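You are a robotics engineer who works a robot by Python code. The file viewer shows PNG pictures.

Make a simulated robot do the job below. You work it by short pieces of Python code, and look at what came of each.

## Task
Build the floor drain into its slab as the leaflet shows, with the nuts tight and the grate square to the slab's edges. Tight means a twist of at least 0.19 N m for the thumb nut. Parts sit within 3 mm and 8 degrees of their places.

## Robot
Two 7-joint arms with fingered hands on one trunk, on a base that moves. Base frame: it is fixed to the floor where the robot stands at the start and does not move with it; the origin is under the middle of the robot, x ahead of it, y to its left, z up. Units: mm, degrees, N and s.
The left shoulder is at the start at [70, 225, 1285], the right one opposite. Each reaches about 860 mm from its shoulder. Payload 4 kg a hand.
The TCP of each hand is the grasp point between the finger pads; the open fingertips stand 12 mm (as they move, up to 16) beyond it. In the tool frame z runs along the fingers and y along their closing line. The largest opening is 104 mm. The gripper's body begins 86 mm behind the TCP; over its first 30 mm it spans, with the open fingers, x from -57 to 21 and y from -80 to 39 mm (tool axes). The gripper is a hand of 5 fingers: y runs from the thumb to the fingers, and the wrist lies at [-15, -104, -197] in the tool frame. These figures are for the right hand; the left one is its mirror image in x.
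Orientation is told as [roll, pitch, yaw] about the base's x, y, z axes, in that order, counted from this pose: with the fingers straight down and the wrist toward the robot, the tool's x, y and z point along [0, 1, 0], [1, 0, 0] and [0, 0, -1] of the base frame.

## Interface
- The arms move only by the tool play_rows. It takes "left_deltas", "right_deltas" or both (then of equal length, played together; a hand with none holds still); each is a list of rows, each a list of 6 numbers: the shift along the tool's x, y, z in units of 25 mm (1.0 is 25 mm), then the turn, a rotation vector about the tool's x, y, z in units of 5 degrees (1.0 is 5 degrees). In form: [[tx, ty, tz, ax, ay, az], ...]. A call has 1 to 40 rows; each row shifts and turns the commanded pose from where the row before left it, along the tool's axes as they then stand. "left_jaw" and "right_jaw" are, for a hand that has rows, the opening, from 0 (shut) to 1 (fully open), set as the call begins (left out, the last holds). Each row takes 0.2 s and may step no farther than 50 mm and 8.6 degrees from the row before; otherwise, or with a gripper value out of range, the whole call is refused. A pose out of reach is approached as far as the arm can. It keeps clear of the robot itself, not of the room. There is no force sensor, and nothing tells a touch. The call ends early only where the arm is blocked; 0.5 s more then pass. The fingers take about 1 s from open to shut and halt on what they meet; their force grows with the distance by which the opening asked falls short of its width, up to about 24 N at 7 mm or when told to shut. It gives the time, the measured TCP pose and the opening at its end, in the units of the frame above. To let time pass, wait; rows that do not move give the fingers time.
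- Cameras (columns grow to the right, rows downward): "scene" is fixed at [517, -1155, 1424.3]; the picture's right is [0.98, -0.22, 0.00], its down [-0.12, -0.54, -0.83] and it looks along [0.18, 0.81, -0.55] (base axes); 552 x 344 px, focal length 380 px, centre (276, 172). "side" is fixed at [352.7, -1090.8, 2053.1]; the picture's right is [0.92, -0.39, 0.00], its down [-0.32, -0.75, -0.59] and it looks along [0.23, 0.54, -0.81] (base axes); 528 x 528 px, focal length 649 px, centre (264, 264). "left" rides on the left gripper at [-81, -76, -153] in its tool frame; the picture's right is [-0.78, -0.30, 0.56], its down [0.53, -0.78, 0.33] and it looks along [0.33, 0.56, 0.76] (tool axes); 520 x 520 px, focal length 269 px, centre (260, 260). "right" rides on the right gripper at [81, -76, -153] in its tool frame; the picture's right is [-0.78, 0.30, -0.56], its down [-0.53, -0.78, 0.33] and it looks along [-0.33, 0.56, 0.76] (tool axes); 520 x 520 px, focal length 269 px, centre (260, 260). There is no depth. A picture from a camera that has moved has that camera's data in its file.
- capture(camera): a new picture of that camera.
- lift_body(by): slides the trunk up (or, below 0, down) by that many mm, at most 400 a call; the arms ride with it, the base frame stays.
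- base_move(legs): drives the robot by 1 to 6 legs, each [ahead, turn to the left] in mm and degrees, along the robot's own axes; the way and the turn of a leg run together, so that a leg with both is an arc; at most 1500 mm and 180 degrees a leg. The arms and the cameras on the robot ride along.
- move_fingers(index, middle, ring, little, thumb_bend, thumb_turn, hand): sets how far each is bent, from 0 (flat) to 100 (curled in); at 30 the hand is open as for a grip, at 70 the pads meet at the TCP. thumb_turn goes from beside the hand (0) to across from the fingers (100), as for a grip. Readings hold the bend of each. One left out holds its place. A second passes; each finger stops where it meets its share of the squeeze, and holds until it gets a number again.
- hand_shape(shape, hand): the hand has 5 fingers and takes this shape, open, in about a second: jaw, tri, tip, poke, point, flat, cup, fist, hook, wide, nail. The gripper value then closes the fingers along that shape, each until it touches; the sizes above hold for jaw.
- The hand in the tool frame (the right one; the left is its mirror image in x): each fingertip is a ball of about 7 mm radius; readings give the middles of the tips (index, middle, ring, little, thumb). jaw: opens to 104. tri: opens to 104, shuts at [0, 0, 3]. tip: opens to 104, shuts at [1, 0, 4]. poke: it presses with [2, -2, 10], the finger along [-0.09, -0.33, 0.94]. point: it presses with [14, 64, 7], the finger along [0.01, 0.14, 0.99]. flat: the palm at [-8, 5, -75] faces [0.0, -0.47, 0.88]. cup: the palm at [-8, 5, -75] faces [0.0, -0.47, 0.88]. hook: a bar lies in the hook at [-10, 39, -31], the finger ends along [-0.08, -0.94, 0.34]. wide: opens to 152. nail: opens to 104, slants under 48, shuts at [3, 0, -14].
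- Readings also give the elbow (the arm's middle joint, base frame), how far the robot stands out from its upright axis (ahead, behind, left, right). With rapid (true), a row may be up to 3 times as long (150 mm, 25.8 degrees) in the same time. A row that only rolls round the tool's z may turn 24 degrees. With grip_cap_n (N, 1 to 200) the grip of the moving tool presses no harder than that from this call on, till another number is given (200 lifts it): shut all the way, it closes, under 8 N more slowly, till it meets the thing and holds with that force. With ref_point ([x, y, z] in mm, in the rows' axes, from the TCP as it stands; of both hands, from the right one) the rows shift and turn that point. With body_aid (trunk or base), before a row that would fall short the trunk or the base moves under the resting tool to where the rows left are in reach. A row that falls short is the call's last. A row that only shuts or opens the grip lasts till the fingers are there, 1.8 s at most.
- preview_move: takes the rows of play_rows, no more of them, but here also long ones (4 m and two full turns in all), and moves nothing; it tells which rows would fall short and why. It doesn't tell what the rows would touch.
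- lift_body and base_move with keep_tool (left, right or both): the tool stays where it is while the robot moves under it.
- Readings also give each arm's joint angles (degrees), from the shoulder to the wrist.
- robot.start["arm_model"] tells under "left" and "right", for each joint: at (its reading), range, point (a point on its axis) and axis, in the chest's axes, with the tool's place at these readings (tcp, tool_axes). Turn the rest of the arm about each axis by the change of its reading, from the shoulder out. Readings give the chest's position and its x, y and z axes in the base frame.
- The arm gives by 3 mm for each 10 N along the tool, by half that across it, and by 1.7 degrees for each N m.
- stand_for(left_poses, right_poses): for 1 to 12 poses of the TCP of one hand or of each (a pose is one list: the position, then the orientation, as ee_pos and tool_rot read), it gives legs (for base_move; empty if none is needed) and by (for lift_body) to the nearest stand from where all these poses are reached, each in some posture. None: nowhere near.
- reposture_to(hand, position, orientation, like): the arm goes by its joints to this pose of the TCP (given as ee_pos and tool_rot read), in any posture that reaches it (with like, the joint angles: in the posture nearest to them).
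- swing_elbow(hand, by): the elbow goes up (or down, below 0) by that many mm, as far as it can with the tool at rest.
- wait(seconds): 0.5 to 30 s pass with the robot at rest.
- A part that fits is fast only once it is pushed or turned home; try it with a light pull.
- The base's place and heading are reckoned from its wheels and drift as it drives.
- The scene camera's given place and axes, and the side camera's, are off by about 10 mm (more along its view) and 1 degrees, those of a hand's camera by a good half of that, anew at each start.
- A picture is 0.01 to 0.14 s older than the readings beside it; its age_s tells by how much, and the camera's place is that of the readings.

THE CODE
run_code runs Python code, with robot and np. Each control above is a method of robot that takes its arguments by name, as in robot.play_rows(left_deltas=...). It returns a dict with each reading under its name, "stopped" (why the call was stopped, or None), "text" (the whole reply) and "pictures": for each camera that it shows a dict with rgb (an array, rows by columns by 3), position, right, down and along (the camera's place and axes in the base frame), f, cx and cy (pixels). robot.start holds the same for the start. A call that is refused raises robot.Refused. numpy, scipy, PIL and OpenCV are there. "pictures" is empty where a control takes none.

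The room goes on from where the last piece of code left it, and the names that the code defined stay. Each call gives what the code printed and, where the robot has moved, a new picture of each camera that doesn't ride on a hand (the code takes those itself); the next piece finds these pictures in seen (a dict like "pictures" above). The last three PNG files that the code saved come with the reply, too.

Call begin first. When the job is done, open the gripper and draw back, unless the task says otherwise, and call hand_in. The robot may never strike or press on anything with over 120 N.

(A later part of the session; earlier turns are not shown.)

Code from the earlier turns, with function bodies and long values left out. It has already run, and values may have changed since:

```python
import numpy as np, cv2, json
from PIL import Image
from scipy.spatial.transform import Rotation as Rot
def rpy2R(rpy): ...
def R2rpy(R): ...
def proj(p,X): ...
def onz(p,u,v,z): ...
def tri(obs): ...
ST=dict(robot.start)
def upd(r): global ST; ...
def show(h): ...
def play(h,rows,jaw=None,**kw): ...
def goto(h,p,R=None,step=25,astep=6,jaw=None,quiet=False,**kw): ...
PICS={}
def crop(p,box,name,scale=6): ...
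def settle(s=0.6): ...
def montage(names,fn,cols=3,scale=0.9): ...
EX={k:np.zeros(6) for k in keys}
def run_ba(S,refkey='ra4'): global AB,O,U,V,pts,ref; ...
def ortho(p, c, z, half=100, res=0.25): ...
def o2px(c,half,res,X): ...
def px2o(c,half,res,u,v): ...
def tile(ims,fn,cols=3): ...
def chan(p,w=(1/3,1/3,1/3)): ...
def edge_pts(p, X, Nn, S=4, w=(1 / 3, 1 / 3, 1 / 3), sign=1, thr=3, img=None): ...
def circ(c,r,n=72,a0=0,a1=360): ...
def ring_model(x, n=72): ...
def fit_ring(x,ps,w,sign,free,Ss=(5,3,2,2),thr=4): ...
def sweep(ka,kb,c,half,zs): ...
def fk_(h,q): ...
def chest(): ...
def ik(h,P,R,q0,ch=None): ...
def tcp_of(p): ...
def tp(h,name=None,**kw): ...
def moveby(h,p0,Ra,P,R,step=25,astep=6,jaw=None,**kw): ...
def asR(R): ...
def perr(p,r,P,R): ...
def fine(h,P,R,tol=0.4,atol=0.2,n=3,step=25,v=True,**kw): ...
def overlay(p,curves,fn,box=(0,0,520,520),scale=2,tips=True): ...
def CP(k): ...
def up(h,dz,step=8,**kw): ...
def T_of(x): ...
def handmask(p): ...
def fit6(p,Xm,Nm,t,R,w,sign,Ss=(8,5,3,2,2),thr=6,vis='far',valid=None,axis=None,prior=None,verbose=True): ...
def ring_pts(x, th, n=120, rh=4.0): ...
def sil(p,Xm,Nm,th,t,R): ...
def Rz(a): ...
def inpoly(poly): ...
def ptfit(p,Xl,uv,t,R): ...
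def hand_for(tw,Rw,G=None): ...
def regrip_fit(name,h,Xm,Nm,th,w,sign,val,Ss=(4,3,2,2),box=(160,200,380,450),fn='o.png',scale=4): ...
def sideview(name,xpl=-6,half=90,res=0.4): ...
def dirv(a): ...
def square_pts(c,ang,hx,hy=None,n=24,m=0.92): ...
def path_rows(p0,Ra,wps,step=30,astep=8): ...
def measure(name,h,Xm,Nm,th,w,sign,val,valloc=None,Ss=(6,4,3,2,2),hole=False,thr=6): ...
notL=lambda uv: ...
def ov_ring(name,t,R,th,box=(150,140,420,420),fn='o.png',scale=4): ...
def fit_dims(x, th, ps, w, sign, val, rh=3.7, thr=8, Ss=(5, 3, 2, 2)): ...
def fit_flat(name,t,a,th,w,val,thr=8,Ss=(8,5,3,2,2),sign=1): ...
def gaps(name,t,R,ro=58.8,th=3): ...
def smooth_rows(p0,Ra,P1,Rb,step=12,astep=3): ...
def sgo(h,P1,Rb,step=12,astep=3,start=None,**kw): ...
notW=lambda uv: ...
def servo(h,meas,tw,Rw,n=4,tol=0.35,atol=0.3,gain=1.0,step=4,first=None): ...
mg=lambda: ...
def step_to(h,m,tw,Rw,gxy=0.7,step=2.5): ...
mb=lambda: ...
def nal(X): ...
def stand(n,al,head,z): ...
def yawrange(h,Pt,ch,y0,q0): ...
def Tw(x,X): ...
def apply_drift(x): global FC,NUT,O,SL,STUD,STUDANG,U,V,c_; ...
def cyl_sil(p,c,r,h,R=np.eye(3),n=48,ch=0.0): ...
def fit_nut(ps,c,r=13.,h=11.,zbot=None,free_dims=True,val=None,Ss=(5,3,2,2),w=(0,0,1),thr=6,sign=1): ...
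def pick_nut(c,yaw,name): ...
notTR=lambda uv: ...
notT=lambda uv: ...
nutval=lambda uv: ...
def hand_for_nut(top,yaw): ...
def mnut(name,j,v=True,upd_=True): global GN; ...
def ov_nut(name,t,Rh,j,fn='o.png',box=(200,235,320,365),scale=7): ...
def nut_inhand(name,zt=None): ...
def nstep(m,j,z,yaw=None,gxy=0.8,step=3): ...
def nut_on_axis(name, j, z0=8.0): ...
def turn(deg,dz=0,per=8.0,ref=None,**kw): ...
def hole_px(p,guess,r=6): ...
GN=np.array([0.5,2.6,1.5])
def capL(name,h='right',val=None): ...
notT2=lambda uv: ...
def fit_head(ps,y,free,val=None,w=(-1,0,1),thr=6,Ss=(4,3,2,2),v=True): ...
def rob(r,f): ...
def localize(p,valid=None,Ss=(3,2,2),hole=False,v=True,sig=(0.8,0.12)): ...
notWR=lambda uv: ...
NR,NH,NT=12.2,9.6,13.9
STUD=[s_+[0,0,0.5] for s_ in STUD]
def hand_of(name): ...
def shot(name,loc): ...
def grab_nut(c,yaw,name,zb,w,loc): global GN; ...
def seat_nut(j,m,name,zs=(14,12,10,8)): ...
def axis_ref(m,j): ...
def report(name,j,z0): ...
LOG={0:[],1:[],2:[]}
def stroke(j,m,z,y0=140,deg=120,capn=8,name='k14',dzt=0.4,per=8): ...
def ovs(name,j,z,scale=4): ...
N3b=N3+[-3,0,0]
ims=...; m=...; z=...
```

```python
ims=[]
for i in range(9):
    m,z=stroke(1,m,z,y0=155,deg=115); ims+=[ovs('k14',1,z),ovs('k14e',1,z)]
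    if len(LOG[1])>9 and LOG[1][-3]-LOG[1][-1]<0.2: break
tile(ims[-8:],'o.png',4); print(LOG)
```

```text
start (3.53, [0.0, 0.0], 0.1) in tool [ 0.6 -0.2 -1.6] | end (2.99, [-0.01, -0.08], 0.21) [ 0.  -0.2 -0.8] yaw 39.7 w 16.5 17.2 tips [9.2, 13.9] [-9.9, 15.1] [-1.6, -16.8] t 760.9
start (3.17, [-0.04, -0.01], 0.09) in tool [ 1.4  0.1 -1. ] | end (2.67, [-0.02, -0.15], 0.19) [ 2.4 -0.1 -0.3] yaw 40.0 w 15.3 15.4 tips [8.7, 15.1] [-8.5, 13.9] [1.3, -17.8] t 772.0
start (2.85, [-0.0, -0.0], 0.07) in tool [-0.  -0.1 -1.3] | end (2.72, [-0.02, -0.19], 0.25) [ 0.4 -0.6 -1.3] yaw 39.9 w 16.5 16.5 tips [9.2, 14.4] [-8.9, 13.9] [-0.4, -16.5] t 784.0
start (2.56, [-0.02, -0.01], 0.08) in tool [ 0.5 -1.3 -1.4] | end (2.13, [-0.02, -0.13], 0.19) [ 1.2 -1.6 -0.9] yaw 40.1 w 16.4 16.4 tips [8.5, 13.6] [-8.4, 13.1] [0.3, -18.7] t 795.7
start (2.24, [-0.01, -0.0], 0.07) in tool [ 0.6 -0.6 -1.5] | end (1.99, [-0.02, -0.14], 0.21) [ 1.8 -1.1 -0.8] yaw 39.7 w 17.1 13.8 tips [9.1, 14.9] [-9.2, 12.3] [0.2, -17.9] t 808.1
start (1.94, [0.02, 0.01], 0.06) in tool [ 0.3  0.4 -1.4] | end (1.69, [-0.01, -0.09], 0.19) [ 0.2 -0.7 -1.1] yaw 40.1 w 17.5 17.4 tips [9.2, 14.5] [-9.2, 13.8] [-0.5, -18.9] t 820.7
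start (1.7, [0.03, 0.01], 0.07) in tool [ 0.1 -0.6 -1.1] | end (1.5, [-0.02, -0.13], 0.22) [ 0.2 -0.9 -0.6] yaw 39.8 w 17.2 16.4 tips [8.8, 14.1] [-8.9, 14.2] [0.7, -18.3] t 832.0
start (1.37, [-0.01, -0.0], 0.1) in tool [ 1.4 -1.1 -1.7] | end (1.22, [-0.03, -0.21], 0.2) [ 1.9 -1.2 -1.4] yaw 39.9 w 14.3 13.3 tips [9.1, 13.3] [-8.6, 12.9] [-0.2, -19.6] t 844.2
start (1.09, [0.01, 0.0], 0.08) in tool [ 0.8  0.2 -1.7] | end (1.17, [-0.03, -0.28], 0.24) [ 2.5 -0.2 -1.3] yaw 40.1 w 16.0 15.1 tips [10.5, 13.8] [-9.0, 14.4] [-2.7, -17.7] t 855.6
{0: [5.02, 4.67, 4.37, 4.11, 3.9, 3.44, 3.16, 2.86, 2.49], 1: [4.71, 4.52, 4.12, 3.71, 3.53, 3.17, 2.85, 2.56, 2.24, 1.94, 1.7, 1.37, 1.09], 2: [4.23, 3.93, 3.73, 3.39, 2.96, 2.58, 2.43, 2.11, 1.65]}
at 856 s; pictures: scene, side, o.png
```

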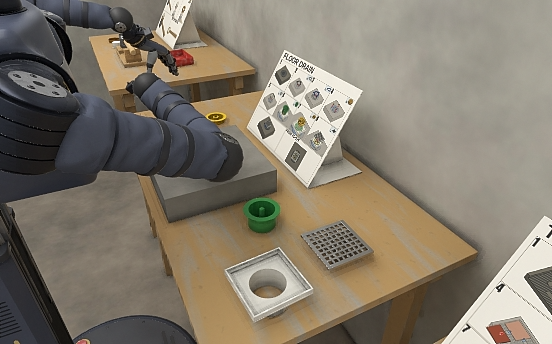

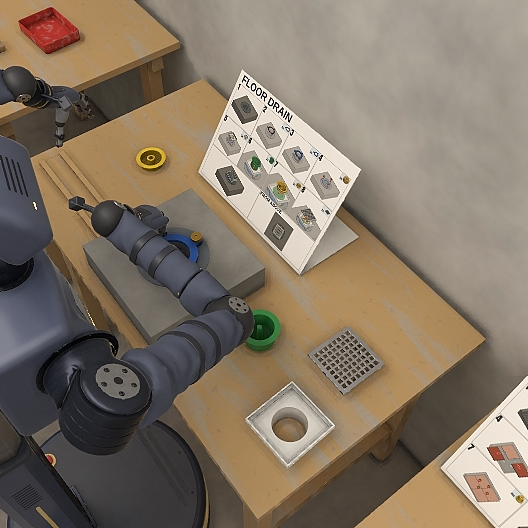

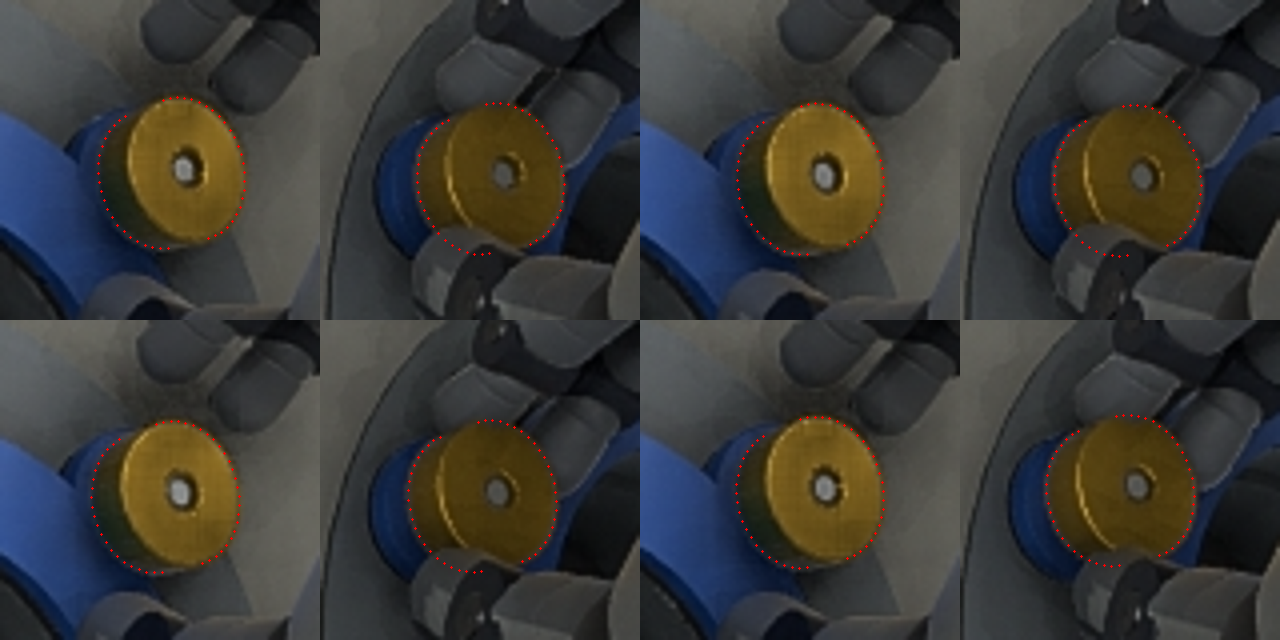

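```python
for i in range(2): m,z=stroke(1,m,z,y0=155,deg=115)
ZN={1:z,0:2.2,2:1.3}; Y0={0:135,1:155,2:140}
def to_nut(j):
    play('right',[[0]*6]*2,jaw=0.36); up('right',35,12)
    goto('right',STUD[j]+[0,0,35],[0,0,Y0[j]],step=20,astep=8,quiet=True); settle(0.5)
    capL('k14',val=notT2); Ph,Rh=hand_of('k14'); Rg=rpy2R([0,0,Y0[j]])
    moveby('right',Ph,Rh,STUD[j]+[0,0,ZN[j]+6]-Rg@np.array([0.8,-0.2,0]),Rg,step=8); settle(0.5)
    capL('k14',val=notT2); return (None,*hand_of('k14'))
for j,n_ in((2,4),(0,6)):
    print('nut',j); m=to_nut(j); z=ZN[j]
    for i in range(n_):
        m,z=stroke(j,m,z,y0=Y0[j])
        if i>=2 and LOG[j][-3]-LOG[j][-1]<0.2: break
    ZN[j]=z
print(LOG)
```

```text
start (0.94, [0.05, 0.02], 0.06) in tool [ 0.7 -0.1 -1.1] | end (1.01, [-0.01, -0.04], 0.21) [ 0.1 -1.1 -1.2] yaw 40.0 w 16.4 16.7 tips [8.5, 13.1] [-8.8, 13.9] [2.5, -17.4] t 867.9
start (0.95, [-0.05, -0.02], 0.07) in tool [ 1.  -0.  -1.6] | end (0.83, [-0.0, -0.03], 0.23) [ 3.7 -0.6 -1.8] yaw 40.2 w 18.1 18.4 tips [8.8, 15.4] [-9.4, 12.2] [-2.9, -15.5] t 880.2
nut 2
start (1.6, [-0.07, -0.0], 0.19) in tool [ 1.3 -0.3 -1.7] | end (1.4, [-0.01, -0.03], 0.14) [ 0.7  0.2 -2. ] yaw 20.1 w 15.5 16.1 tips [9.4, 13.3] [-8.6, 13.1] [0.8, -15.4] t 896.7
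start (1.28, [-0.08, -0.0], 0.17) in tool [ 0.5  0.4 -2.1] | end (1.1, [-0.01, -0.02], 0.13) [ 1.   0.4 -2.1] yaw 19.9 w 18.5 12.4 tips [9.1, 11.9] [-9.3, 12.3] [-1.0, -13.7] t 909.8
start (0.82, [-0.09, -0.0], 0.19) in tool [ 0.8 -0.9 -2.1] | end (1.17, [0.03, 0.05], 0.09) [ 3.3 -1.8 -2.1] yaw 19.5 w 17.3 15.9 tips [9.5, 13.6] [-9.0, 10.9] [-2.9, -18.4] t 921.6
start (0.56, [-0.0, -0.0], 0.27) in tool [ 1.6 -0.6 -2. ] | end (1.08, [0.04, 0.09], 0.11) [ 3.2 -1.3 -2.2] yaw 20.2 w 16.1 17.0 tips [9.3, 14.9] [-8.5, 12.0] [-2.9, -17.2] t 934.0
nut 0
start (2.21, [-0.21, 0.01], 0.1) in tool [ 0.6 -0.4 -1.4] | end (1.41, [-0.08, -0.12], 0.17) [ 0.7 -1.3 -0.6] yaw 14.7 w 16.1 16.7 tips [8.5, 12.7] [-8.9, 14.1] [-0.6, -18.9] t 949.7
start (1.9, [-0.27, 0.01], 0.08) in tool [ 0.1 -0.6 -1. ] | end (1.01, [-0.01, -0.02], 0.16) [ 0.3 -0.9 -0.3] yaw 15.2 w 14.0 14.0 tips [8.4, 11.9] [-9.3, 13.0] [0.3, -16.3] t 961.1
start (1.52, [-0.24, 0.01], 0.07) in tool [ 1.1  0.  -2. ] | end (0.87, [-0.0, -0.01], 0.16) [-0.  -0.4 -1.5] yaw 14.8 w 15.7 16.6 tips [10.0, 13.3] [-8.6, 14.3] [-1.0, -16.7] t 973.6
start (1.46, [-0.34, 0.01], 0.1) in tool [ 0.6 -0.1 -2. ] | end (0.8, [-0.04, -0.06], 0.19) [ 3.4 -1.6 -1. ] yaw 15.3 w 19.1 17.0 tips [9.1, 13.4] [-8.7, 10.8] [-3.1, -16.8] t 986.5
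start (1.37, [-0.29, 0.01], 0.09) in tool [-0.  -0.4 -1.6] | end (0.85, [-0.03, -0.05], 0.16) [ 1.7 -0.8 -0.5] yaw 14.9 w 16.1 15.7 tips [7.7, 13.7] [-8.7, 14.4] [-2.9, -16.5] t 999.2
{0: [5.02, 4.67, 4.37, 4.11, 3.9, 3.44, 3.16, 2.86, 2.49, 2.21, 1.9, 1.52, 1.46, 1.37], 1: [4.71, 4.52, 4.12, 3.71, 3.53, 3.17, 2.85, 2.56, 2.24, 1.94, 1.7, 1.37, 1.09, 0.94, 0.95], 2: [4.23, 3.93, 3.73, 3.39, 2.96, 2.58, 2.43, 2.11, 1.65, 1.6, 1.28, 0.82, 0.56]}
at 999 s; pictures: scene, side
```

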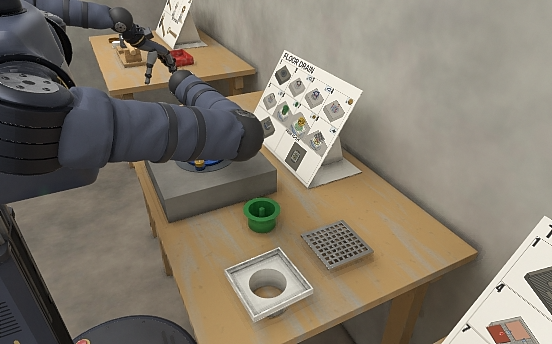

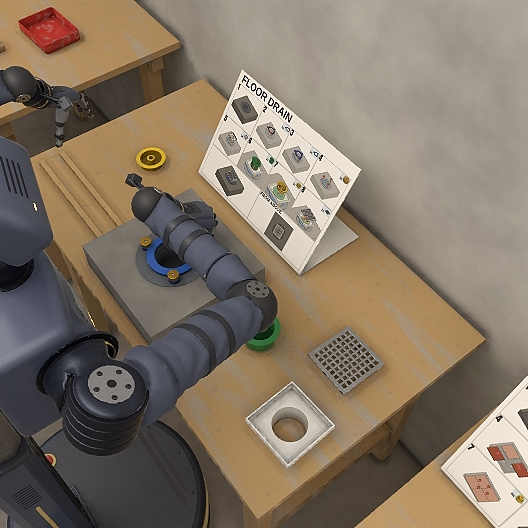

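```python
def tighten(j,m,z,y0,deg=60,parts=3,capn=200):
    play('right',[[0]*6]*2,jaw=0.36)
    Rg=rpy2R([0,0,y0]); tgt=STUD[j]+[0,0,z-1.8]-Rg@np.array([0.5,-0.4,0])
    moveby('right',m[1],m[2],tgt,Rg,step=10,astep=8.4); settle(0.5)
    for it in range(2):
        capL('t0',val=notT2); Ph,Rh=hand_of('t0'); e=tgt-Ph
        if np.linalg.norm(e)>0.9 and it==0: moveby('right',Ph,Rh,Ph+0.8*e,Rh,step=3); settle(0.5)
        else: break
    a=nut_on_axis('t0',j,z); r=Rh.T@(STUD[j]+[0,0,z]-Ph); ya=R2rpy(Rh)[2]; print('nut',j,'top',a,'in tool',r,'yaw',round(ya,2))
    play('right',[[0]*6]*5,jaw=0.0,grip_cap_n=capn); settle(0.5)
    ims=[]
    def st(tag,exp):
        capL('t1',val=notT2); Ph,Rh=hand_of('t1'); tp_=ST['right_fingertips']
        print('  ',tag,'lag',round(R2rpy(Rh)[2]-exp,2),'read',round(ST['right_tool_rot'][2]-exp,2),'axis',Rh.T@(STUD[j]+[0,0,z]-Ph),'w',ST['right_grip_width'],tp_[0],tp_[1],tp_[4]); ims.append(ovs('t1',j,z,3.3)); return Ph,Rh
    st('closed',ya)
    for k in range(parts):
        turn(deg/parts,0,per=4,ref=[float(r[0]),float(r[1]),0.0]); settle(0.5); st('turned',ya-deg*(k+1)/parts)
    play('right',[[0]*6]*3,jaw=0.36); settle(0.5); Ph,Rh=st('opened',ya-deg)
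    return (None,Ph,Rh),ims
m,ims=tighten(0,m,0.9,120); tile(ims,'o.png',5)
```

```text
nut 0 top (1.3, [-0.23, 0.07], 0.1) in tool [ 1.1 -0.9 -1.7] yaw 119.9
   closed lag 0.1 read 0.1 axis [ 1.8 -1.5 -2.1] w 15.0 [9.0, 14.3, 4.0] [-9.1, 10.5, 4.1] [-0.3, -17.0, 1.9]
   turned lag 0.1 read 0.1 axis [ 4.8 -0.6 -2.3] w 13.0 [10.1, 14.7, 4.7] [-10.4, 7.2, 2.1] [0.3, -15.2, 1.5]
   turned lag 0.01 read 0.0 axis [ 8.  -0.6 -2.2] w 12.0 [8.4, 15.4, 3.2] [-7.3, 5.3, 2.0] [0.9, -14.7, 1.3]
   turned lag -0.45 read -0.4 axis [11.8 -2.7 -2.6] w 7.2 [14.6, 13.2, 3.8] [-9.2, 1.7, 1.5] [-1.6, -11.0, 0.7]
   opened lag 0.03 read 0.1 axis [ 1.4 -1.1 -1.1] w 37.0 [8.5, 25.9, 3.8] [-9.2, 25.5, 4.2] [-0.5, -26.6, 3.2]
at 1017 s; pictures: scene, side, o.png
```

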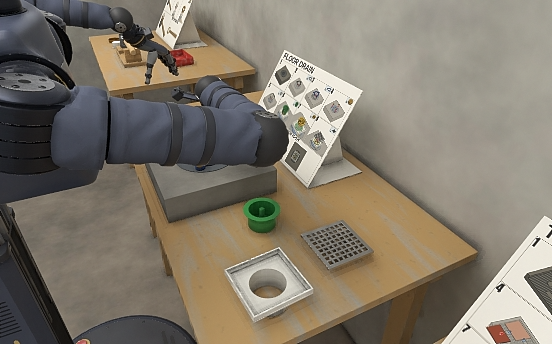

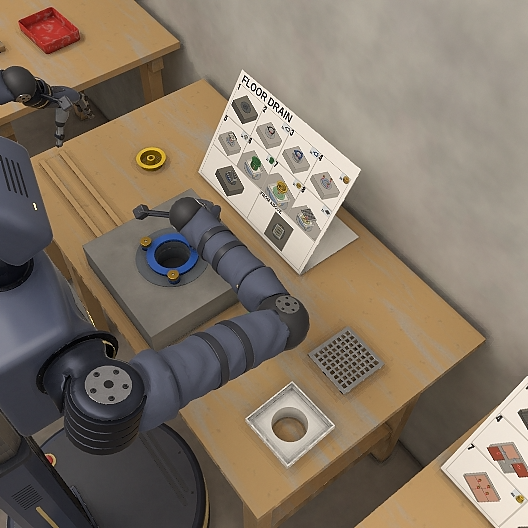

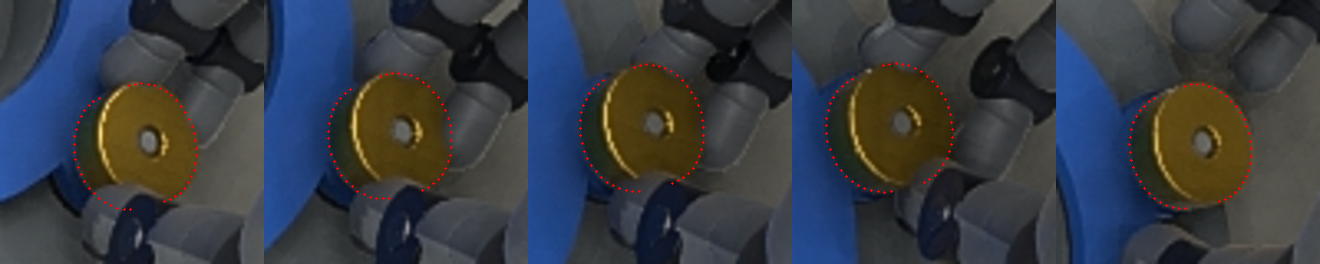

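```python
SB=[]
def twist_test(j,m,z,y0,deg=20,yoff=-8,xoff=-1.5,capn=200):
    Rg=rpy2R([0,0,y0]); tgt=STUD[j]+[0,0,z-1.8]-Rg@np.array([xoff,-0.4,0])
    moveby('right',m[1],m[2],tgt,Rg,step=6,astep=8.4); settle(0.5)
    capL('t0',val=notT2); P0,R0_=hand_of('t0'); r=R0_.T@(STUD[j]+[0,0,z]-P0); a=nut_on_axis('t0',j,z)
    play('right',[[0]*6]*5,jaw=0.0,grip_cap_n=capn)
    turn(deg,0,per=3,ref=[float(r[0]),float(r[1]+yoff),0.0]); settle(0.5)
    capL('t1',val=notT2); P1,R1=hand_of('t1'); tp_=ST['right_fingertips']
    play('right',[[0]*6]*3,jaw=0.36); settle(0.5)
    capL('t2',val=notT2); P2,R2=hand_of('t2')
    d=R2.T@(P1-P2); w=np.degrees(Rot.from_matrix(R2.T@R1).as_rotvec())
    lag=R2rpy(R1)[2]-(R2rpy(R0_)[2]-deg)
    print('nut',j,'top',a[0],'start',r[:2],'loaded axis',(R1.T@(STUD[j]-P1))[:2],'| deflection',np.round(d,1).tolist(),np.round(w,2).tolist(),'lag',round(lag,2),'tips',tp_[0][:2],tp_[1][:2],tp_[4][:2])
    SB.append((j,capn,d,w,lag)); return (None,P2,R2)
for yo in(-6,-11,-16,-11):
    m=twist_test(0,m,0.9,90,yoff=yo)
```

```text
nut 0 top 1.08 start [-1.4 -0.1] loaded axis [-1.5  0.3] | deflection [1.7, -0.8, 0.3] [0.0, 0.1, -0.05] lag 0.16 tips [9.5, 10.6] [-8.7, 13.2] [-0.7, -14.6]
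nut 0 top 1.18 start [-0.3 -0.9] loaded axis [-1.7 -0.6] | deflection [4.6, 0.3, -0.4] [-0.19, 0.23, -0.44] lag 0.52 tips [9.2, 11.4] [-7.5, 14.2] [-1.6, -16.7]
nut 0 top 1.1 start [-2.  -0.3] loaded axis [-0.5 -0. ] | deflection [4.3, -1.1, 0.3] [-0.07, 0.19, -0.31] lag 0.65 tips [9.1, 9.6] [-9.9, 11.8] [0.6, -12.4]
nut 0 top 1.12 start [-1.6 -0.8] loaded axis [-4.9  1.2] | deflection [7.2, -2.3, 1.3] [0.08, 0.31, -0.64] lag 0.64 tips [6.3, 5.7] [-13.3, 13.6] [1.5, -10.1]
at 1051 s; pictures: scene, side
```

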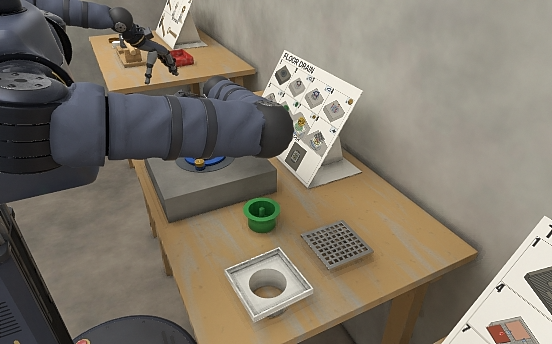

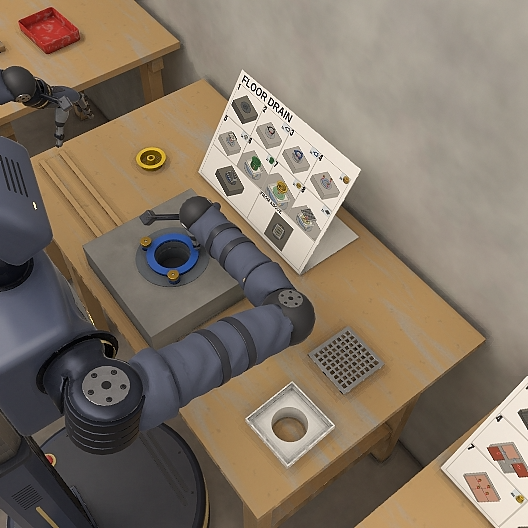

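```python
def pull_test(j,m,z,y0,capn=200,steps=5,d=2.0):
    Rg=rpy2R([0,0,y0]); tgt=STUD[j]+[0,0,z-2.5]-Rg@np.array([0.0,-0.4,0])
    moveby('right',m[1],m[2],tgt,Rg,step=6,astep=8.4); settle(0.5)
    capL('t0',val=notT2); P0,R0_=hand_of('t0'); print('top',nut_on_axis('t0',j,z),'in tool',R0_.T@(STUD[j]+[0,0,z]-P0))
    play('right',[[0]*6]*5,jaw=0.0,grip_cap_n=capn); settle(0.5)
    for k in range(steps+1):
        if k: play('right',[[0,0,-d/25,0,0,0]]); settle(0.6)
        capL('t1',val=notT2); P1,R1=hand_of('t1'); tp_=ST['right_fingertips']
        print(' cmd',k*d,'rise',np.round(P1-P0,1).tolist(),'nut',nut_on_axis('t1',j,z)[0],tp_[0],tp_[1],tp_[4])
        if (P1-P0)[2]>4.5: break
    play('right',[[0]*6]*3,jaw=0.36); settle(0.5); capL('t2',val=notT2); P2,R2=hand_of('t2'); print(' released rise',np.round(P2-P0,1).tolist(),'spring',np.round(P2-P1,1).tolist())
    return (None,P2,R2)
m=pull_test(0,m,0.9,135)
```

```text
top (1.24, [-0.3, 0.01], 0.12) in tool [ 0.3 -0.6 -2.6]
 cmd 0.0 rise [1.3, -0.3, -0.0] nut -0.94 [9.9, 11.2, 4.7] [-9.2, 9.9, 3.0] [-1.9, -12.1, 2.7]
 cmd 2.0 rise [1.7, -0.1, 0.2] nut -1.46 [9.5, 9.4, 2.8] [-9.2, 9.9, 3.0] [-0.7, -10.7, 1.8]
 cmd 4.0 rise [2.6, 1.0, 0.4] nut -1.5 [10.3, 11.0, 4.1] [-7.8, 9.6, 2.9] [0.5, -12.4, 1.6]
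 cmd 6.0 rise [2.7, 1.1, 0.7] nut -1.54 [11.3, 10.4, 4.2] [-7.8, 9.9, 3.5] [0.5, -12.4, 1.6]
 cmd 8.0 rise [2.7, 1.0, 0.9] nut -1.94 [11.7, 10.2, 4.0] [-7.8, 9.9, 3.5] [0.6, -11.6, 3.6]
 cmd 10.0 rise [2.0, -0.9, 1.5] nut -2.21 [9.6, 10.7, 4.7] [-9.4, 10.8, 4.2] [-2.0, -10.3, 1.9]
 released rise [-0.3, 0.1, 9.6] spring [-2.3, 1.1, 8.1]
at 1064 s; pictures: scene, side
```

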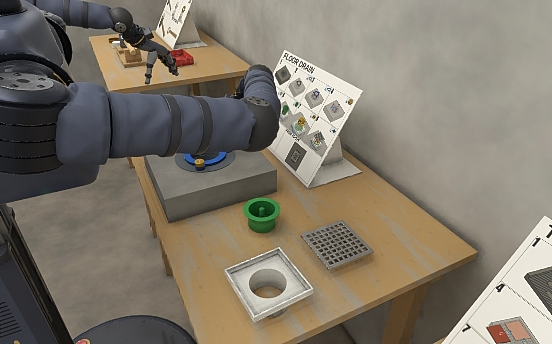

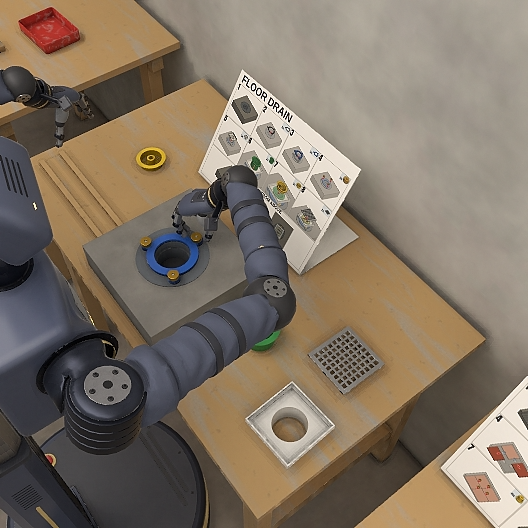

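```python
ims=[overlay(CP(k),[(cyl_sil(CP(k),STUD[0]+[0,0,1.0],NR,NH)[0],(255,0,0))],None,(225,260,310,350),5) for k in('t0','t1','t2')]; tile(ims,'o.png',3); print(nut_on_axis('t2',0,1.0))
```

```text
(1.34, [-0.21, 0.01], 0.05)
at 1064 s; pictures: o.png
```

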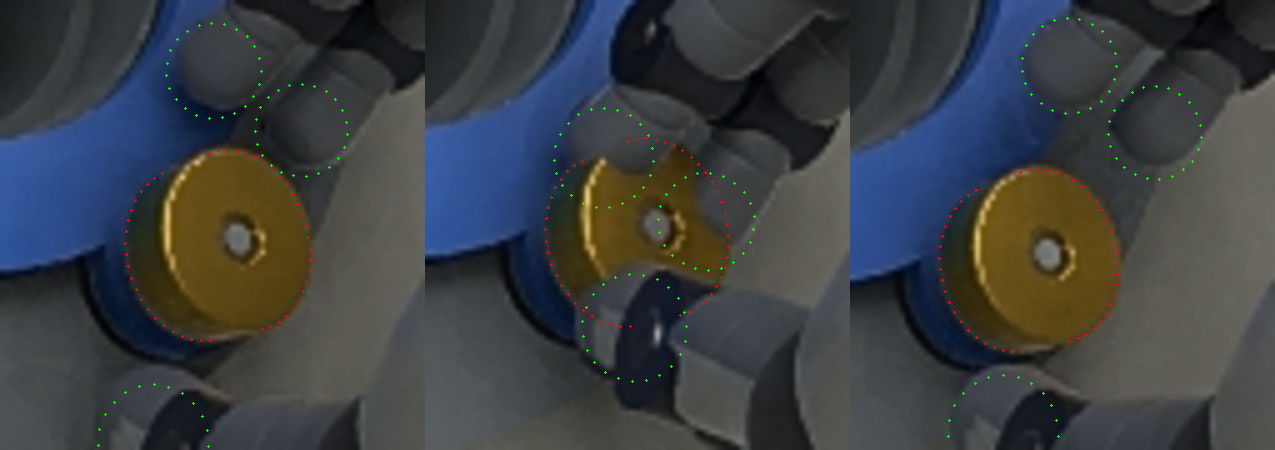

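```python
def hard_stroke(j,m,z,y0,total=90,part=15):
    Rg=rpy2R([0,0,y0]); tgt=STUD[j]+[0,0,z-2.2]-Rg@np.array([-0.7,-0.4,0])
    moveby('right',m[1],m[2],tgt,Rg,step=6,astep=8.4); settle(0.5)
    capL('t0',val=notT2); P0,R0_=hand_of('t0'); e=tgt-P0
    if np.linalg.norm(e)>1.0: moveby('right',P0,R0_,P0+0.8*e,R0_,step=3); settle(0.5); capL('t0',val=notT2); P0,R0_=hand_of('t0')
    r=R0_.T@(STUD[j]+[0,0,z]-P0); a=nut_on_axis('t0',j,z)
    play('right',[[0]*6]*5,jaw=0.0,grip_cap_n=200); done=0; xs=[]
    while done<total:
        turn(part,0,per=4,ref=[float(r[0]),float(r[1]),0.0]); done+=part
        capL('t1',val=notT2); P1,R1=hand_of('t1'); ax=R1.T@(STUD[j]-P1); xs.append((round(float(ax[0]),1),round(float(ax[1]),1)))
        if np.linalg.norm(ax[:2]-r[:2])>5: break
    settle(0.5)
    play('right',[[0]*6]*3,jaw=0.36); settle(0.5); capL('t2',val=notT2); P2,R2=hand_of('t2')
    print('nut',j,'top at start',a[0],'axis',r[:2],'turned',done,xs); return (None,P2,R2)
ZN={0:1.0,1:1.0,2:1.0}
for i in range(3): m=hard_stroke(0,m,1.0,135)
for j in(1,2):
    m=to_nut(j)
    for i in range(3): m=hard_stroke(j,m,1.0,Y0[j])
```

```text
nut 0 top at start 1.22 axis [-0.7 -0.7] turned 30 [(-2.6, 0.7), (-4.1, -6.5)]
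nut 0 top at start 1.23 axis [-0.4  0. ] turned 30 [(-2.2, -0.1), (4.4, 4.2)]
nut 0 top at start 1.21 axis [-0.1 -0.9] turned 75 [(-0.8, -0.5), (-1.6, -0.7), (-1.5, 1.1), (-1.7, 1.5), (-0.5, 7.3)]
nut 1 top at start 1.03 axis [-1.4 -0.2] turned 75 [(-4.0, -0.1), (-5.8, 0.5), (-4.2, 0.5), (-5.8, 0.6), (-5.3, -6.4)]
nut 1 top at start 1.08 axis [-0.4 -0.3] turned 45 [(-1.9, -0.1), (0.2, -0.4), (-4.5, -6.7)]
nut 1 top at start 0.97 axis [-0.4 -1. ] turned 75 [(-1.7, -0.5), (1.4, 0.0), (-0.1, -0.4), (-3.9, -4.2), (-4.8, -6.5)]
nut 2 top at start 0.67 axis [-1.  -0.4] turned 45 [(-2.1, -0.4), (0.5, -0.6), (5.3, 0.6)]
nut 2 top at start 0.58 axis [-0.3 -0.4] turned 75 [(-1.3, 0.4), (-1.6, 0.2), (-1.5, 0.5), (-3.0, -0.7), (-2.7, -7.4)]
nut 2 top at start 0.54 axis [-0.9 -0.7] turned 45 [(-2.7, -0.3), (-2.8, -0.2), (-7.3, -0.4)]
at 1189 s; pictures: scene, side
```

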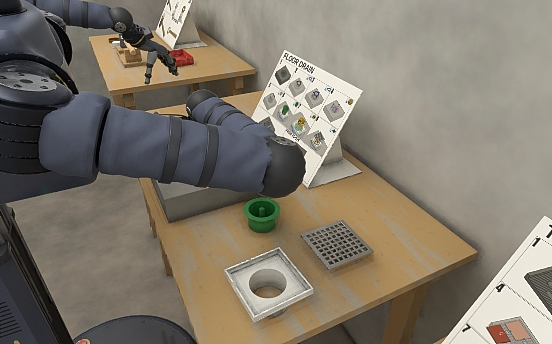

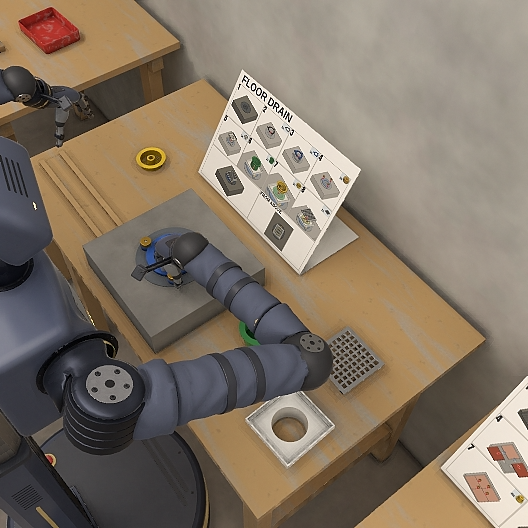

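```python
print(np.round(EX['t2'],2).tolist())
up('right',70,15); upd(robot.hand_shape(shape='jaw',hand='right'))
p=CP('n2')
for nm,uv in (('frame',[(876-728,448),(997-728,524),(908-728,689),(737-728,613)]),):
    print([onz(p,u/1.4,v/1.4,850) for u,v in uv])
views=[([620,-560,960],[0,0,40]),([660,-700,950],[0,0,10]),([740,-640,930],[0,0,60]),([760,-560,930],[0,-20,0])]
for i,(Pv,rv) in enumerate(views):
    goto('right',Pv,rv); settle(0.6); shot('f%d'%i,False)
montage(['f0','f1','f2','f3'],'m.png',2,1.3)
```

```text
[1.29, -0.22, -0.23, -0.03, -0.02, -0.07]
[array([ 655.6, -584.5,  850. ]), array([ 692.6, -705.2,  850. ]), array([ 573.2, -743.4,  850. ]), array([ 536. , -622.1,  850. ])]
right pos [618.3, -561.8, 959.7] rot [0.1, -0.2, 40.0] w 101.9 q [69.5, 73.3, -83.6, 142.5, 48.0, -60.5, 51.0] t 1197.4
right pos [658.9, -699.2, 949.3] rot [0.2, 0.1, 10.0] w 101.9 q [64.5, 92.2, -81.9, 138.4, 43.9, -57.4, 64.4] t 1200.2
right pos [740.2, -640.3, 931.2] rot [-0.1, 0.0, 59.7] w 101.9 q [68.6, 75.0, -81.7, 108.9, 91.2, -44.2, -17.2] t 1203.6
right pos [762.2, -559.9, 929.3] rot [-0.2, -20.0, 0.1] w 101.9 q [54.8, 54.9, -78.7, 125.5, 6.4, -82.1, 88.4] t 1206.9
at 1207 s; pictures: scene, side, m.png
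```

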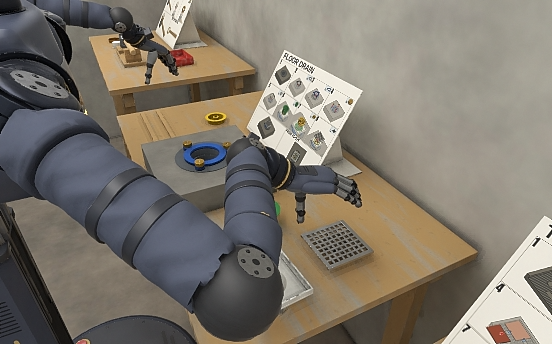

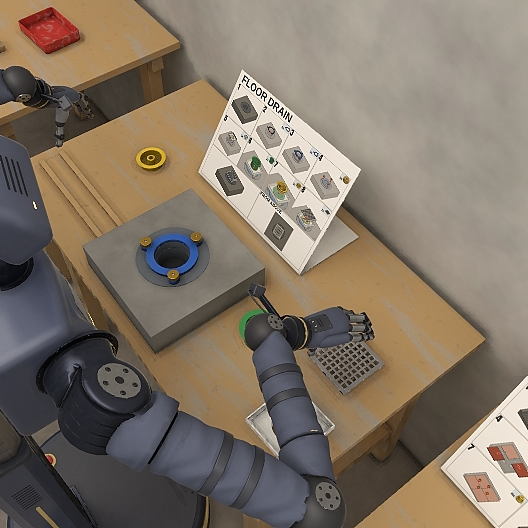

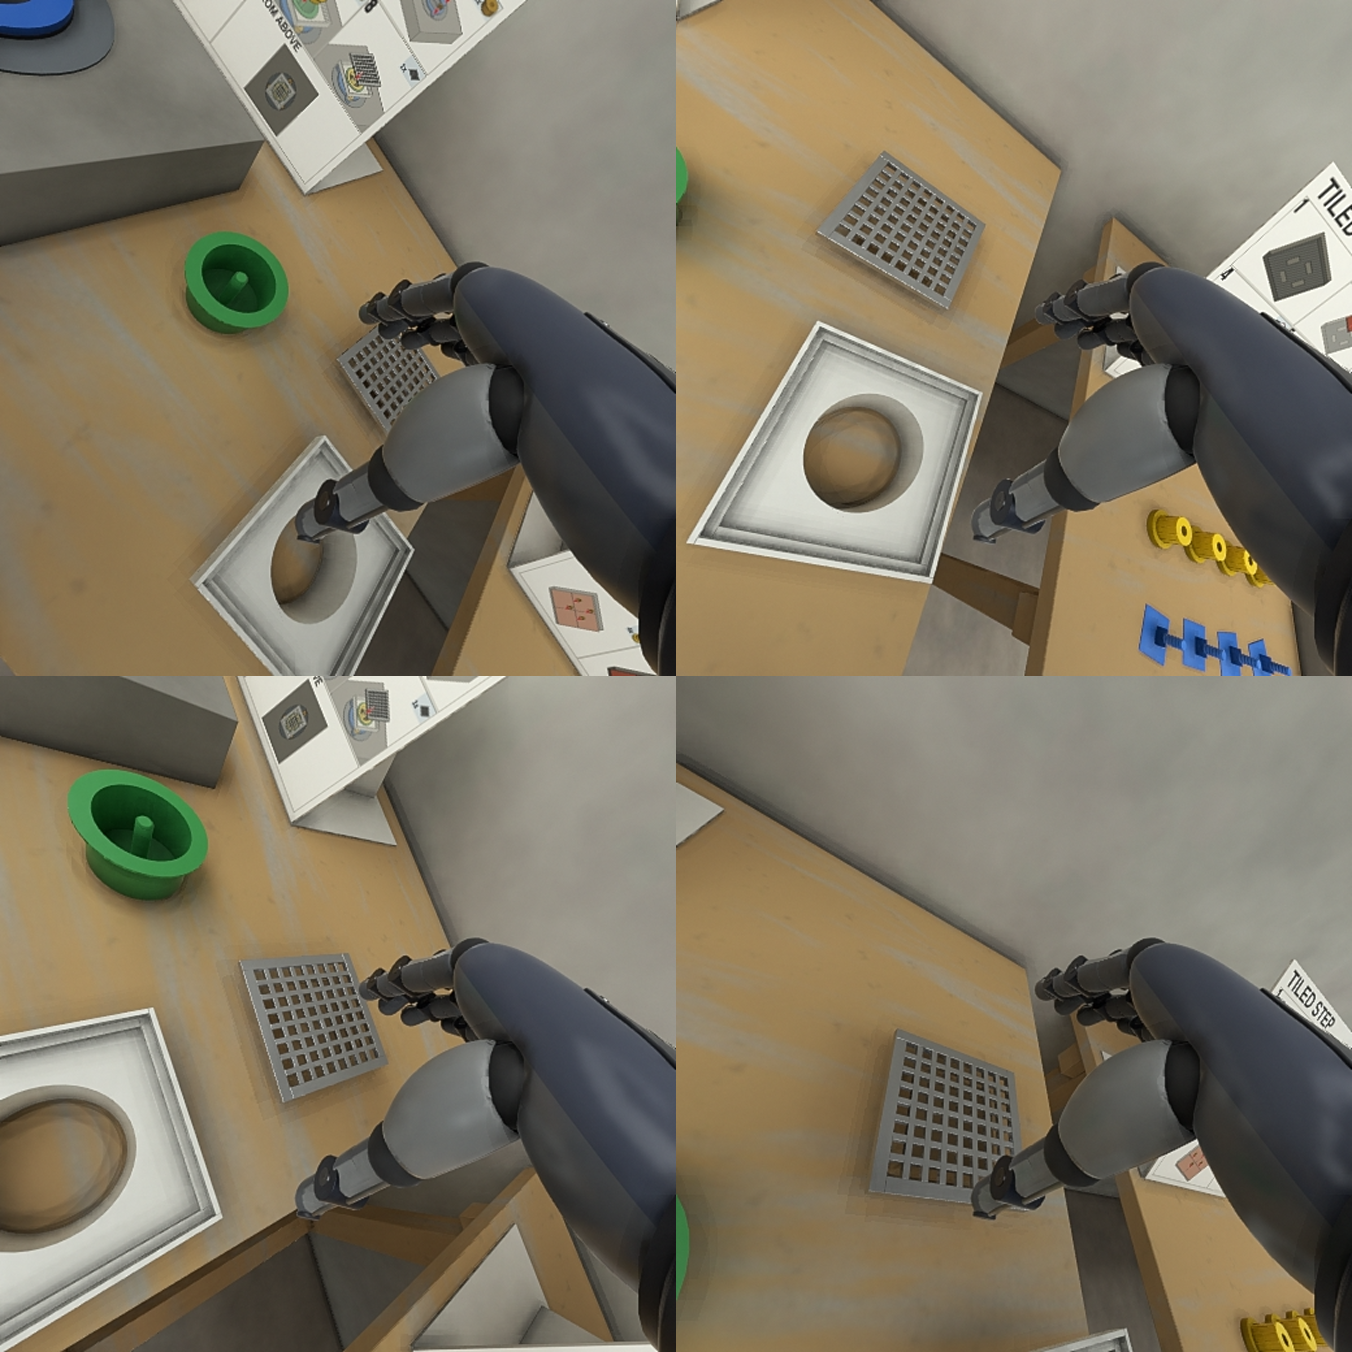

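```python
s=1.3
def T3(*o): return tri([(CP(k),u,v) for k,u,v in o])
print('frame FL',T3(('f1',(819-676)/s,321/s),('f0',323/s,435/s),('n2',(876-728)/1.4,448/1.4)))
print('frame FR',T3(('f1',(982-676)/s,391/s),('f0',414/s,550/s),('f2',152/s,(1008-676)/s),('n2',(998-728)/1.4,524/1.4)))
print('frame NR',T3(('f1',(932-676)/s,583/s),('f2',222/s,(1217-676)/s),('n2',(908-728)/1.4,689/1.4)))
print('frame NL',T3(('f1',(687-676)/s,543/s),('f0',195/s,578/s),('n2',(736-728)/1.4,613/1.4)))
print('grate a',T3(('f1',(884-676)/s,151/s),('f3',(897-676)/s,(1029-676)/s),('n2',(971-728)/1.4,296/1.4)))
print('grate b',T3(('f1',(985-676)/s,224/s),('f2',350/s,(953-676)/s),('f3',(1013-676)/s,(1072-676)/s),('n2',(1046-728)/1.4,361/1.4)))
print('grate c',T3(('f1',(948-676)/s,307/s),('f2',388/s,(1064-676)/s),('n2',(991-728)/1.4,436/1.4)))
print('grate d',T3(('f1',(818-676)/s,230/s),('f2',240/s,(960-676)/s),('f3',(871-676)/s,(1191-676)/s),('n2',(900-728)/1.4,364/1.4)))
ims=[]
for k,box in(('g11',(100,140,190,230)),('h1',(130,110,220,200)),('la4',(215,30,315,130)),('r4',(320,390,420,500)),('r1',(380,420,480,520)),('k9',(350,390,490,520))):
    im=Image.fromarray(PICS[k]['rgb']).crop(box); sc=440/max(im.size); im=np.array(im.resize((int(im.width*sc),int(im.height*sc)),Image.BICUBIC)); c=np.zeros((440,440,3),np.uint8); c[:im.shape[0],:im.shape[1]]=im; ims.append(c)
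tile(ims,'m.png',3); crop(PICS['f1'],(0,230,250,460),'c.png',5)
```

```text
frame FL (array([ 654.7, -584.8,  861.1]), [1.79, 0.58, 0.99])
frame FR (array([ 636.7, -652.4,  975.7]), [26.74, 43.74, 68.22, 36.15])
frame NR (array([ 589.1, -638.3, 1127.1]), [927.66, 149.14, 7.39])
frame NL (array([ 537.5, -621.3,  858.6]), [1.17, 1.8, 0.75])
grate a (array([ 825.8, -502.8,  839.1]), [0.87, 0.65, 0.5])
grate b (array([ 776.5, -588.6,  917. ]), [32.23, 39.04, 32.15, 23.3])
grate c (array([ 681.1, -637.2,  984.7]), [50.33, 69.2, 13.18])
grate d (array([ 717. , -531.3,  839. ]), [1.27, 1.28, 1.52, 0.64])
at 1207 s; pictures: m.png, c.png
```

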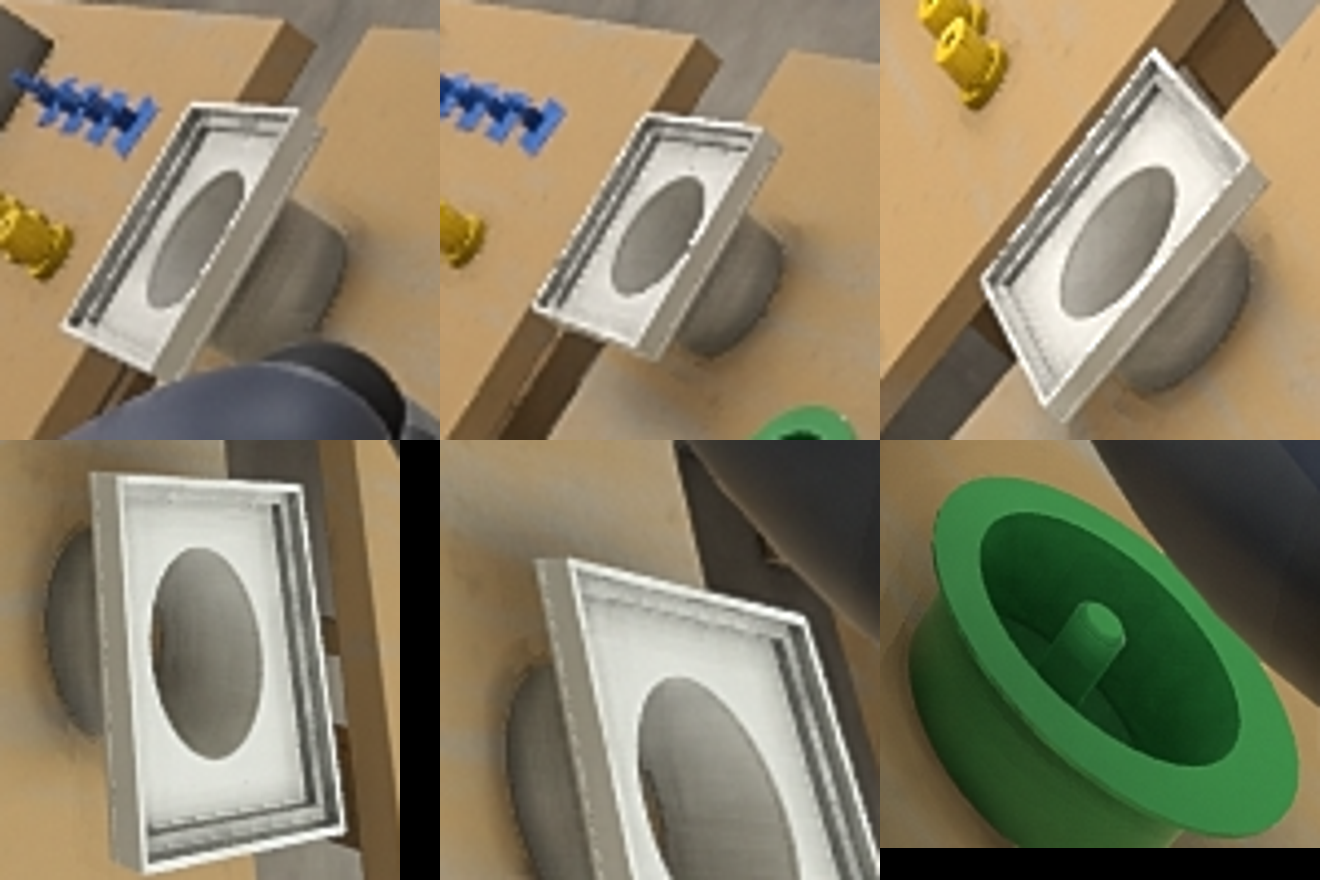

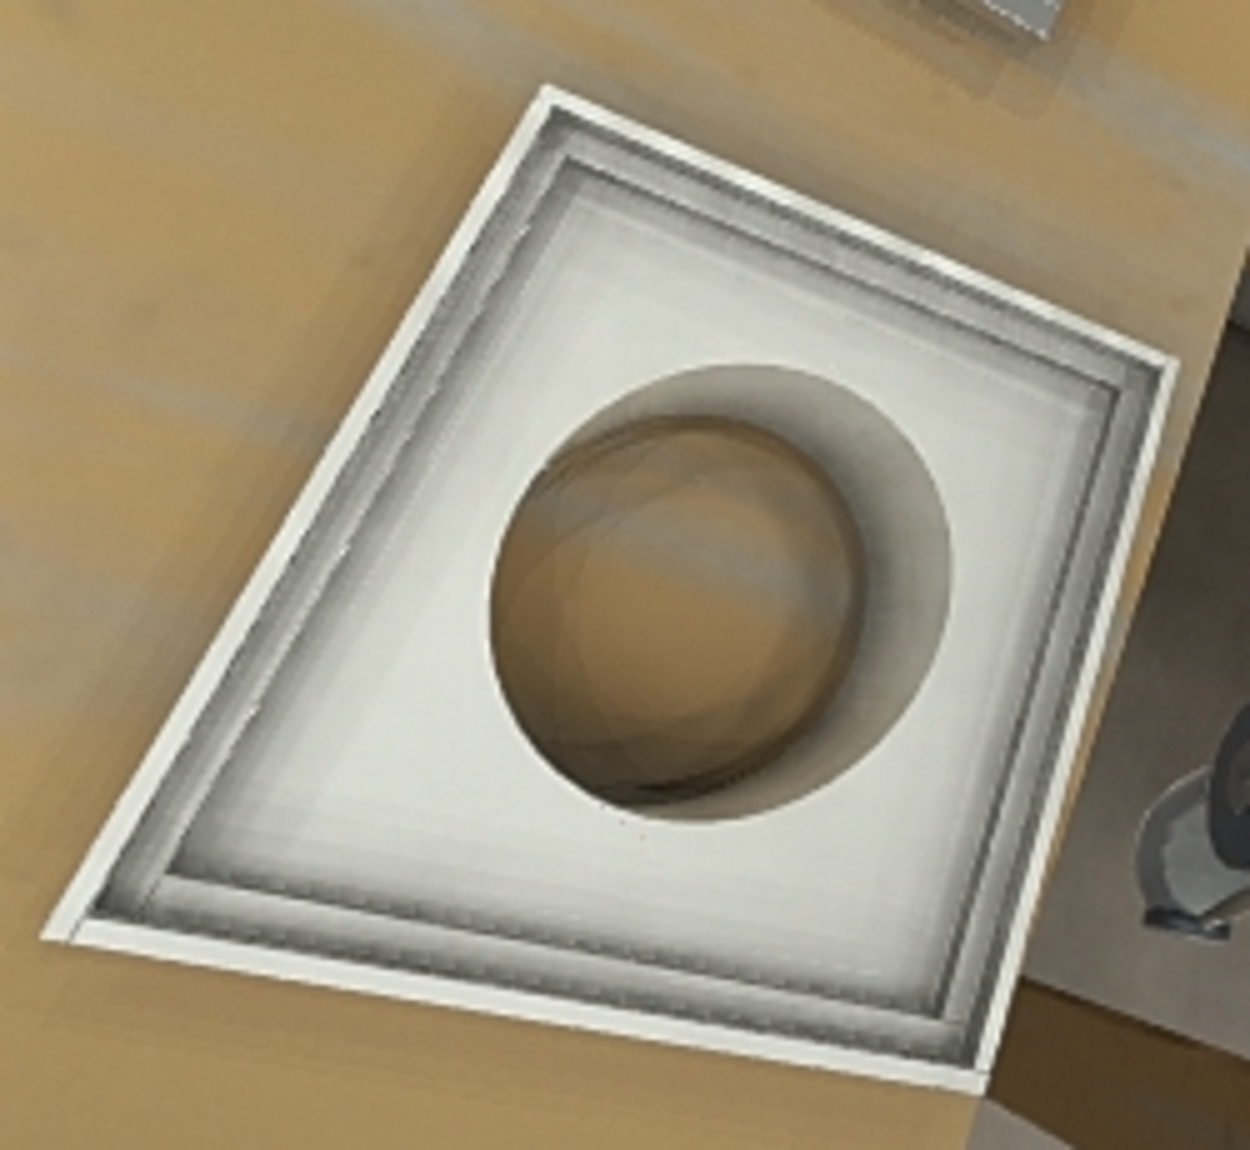

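```python
print('frame FR',T3(('f1',(982-676)/s,391/s),('f0',414/s,550/s),('f2',222/s,(1217-676)/s),('n2',(998-728)/1.4,524/1.4)))
print('frame NR',T3(('f1',(932-676)/s,583/s),('n2',(908-728)/1.4,689/1.4)))
print('grate b',T3(('f1',(985-676)/s,224/s),('f2',388/s,(1064-676)/s),('f3',(1013-676)/s,(1072-676)/s),('n2',(1046-728)/1.4,361/1.4)))
print('grate c',T3(('f1',(948-676)/s,307/s),('f2',283/s,(1101-676)/s),('n2',(991-728)/1.4,436/1.4)))
print('green post',T3(('f0',241/s,278/s),('f2',143/s,(823-676)/s),('k9',838/2,898/2),('n2',(746-728)/1.4,313/1.4)))
ims=[]
for k,c in(('la3',(780,-570,830)),('la6',(780,-570,830)),('la5',(780,-570,830)),('ra5',(780,-570,830)),('r3',(780,-530,830)),('n1',(780,-540,830))):
    uv=proj(CP(k),np.array(c,float)); box=(int(uv[0]-55),int(uv[1]-55),int(uv[0]+55),int(uv[1]+55))
    ims.append(np.array(Image.fromarray(PICS[k]['rgb']).crop(box).resize((440,440),Image.BICUBIC)))
tile(ims,'m.png',3); crop(seen['scene'],(280,200,400,290),'c.png',8)
```

```text
frame FR (array([ 690.4, -701.8,  864.8]), [2.39, 0.57, 2.37, 0.96])
frame NR (array([ 574.7, -735.1,  871.9]), [0.47, 0.4])
grate b (array([ 856.8, -613.2,  836.4]), [1.01, 1.89, 0.43, 1.05])
grate c (array([ 745.6, -640.7,  837.1]), [1.36, 2.05, 1.12])
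green post (array([ 645.7, -437.7,  847.8]), [1.72, 0.93, 0.47, 1.13])
at 1207 s; pictures: m.png, c.png
```

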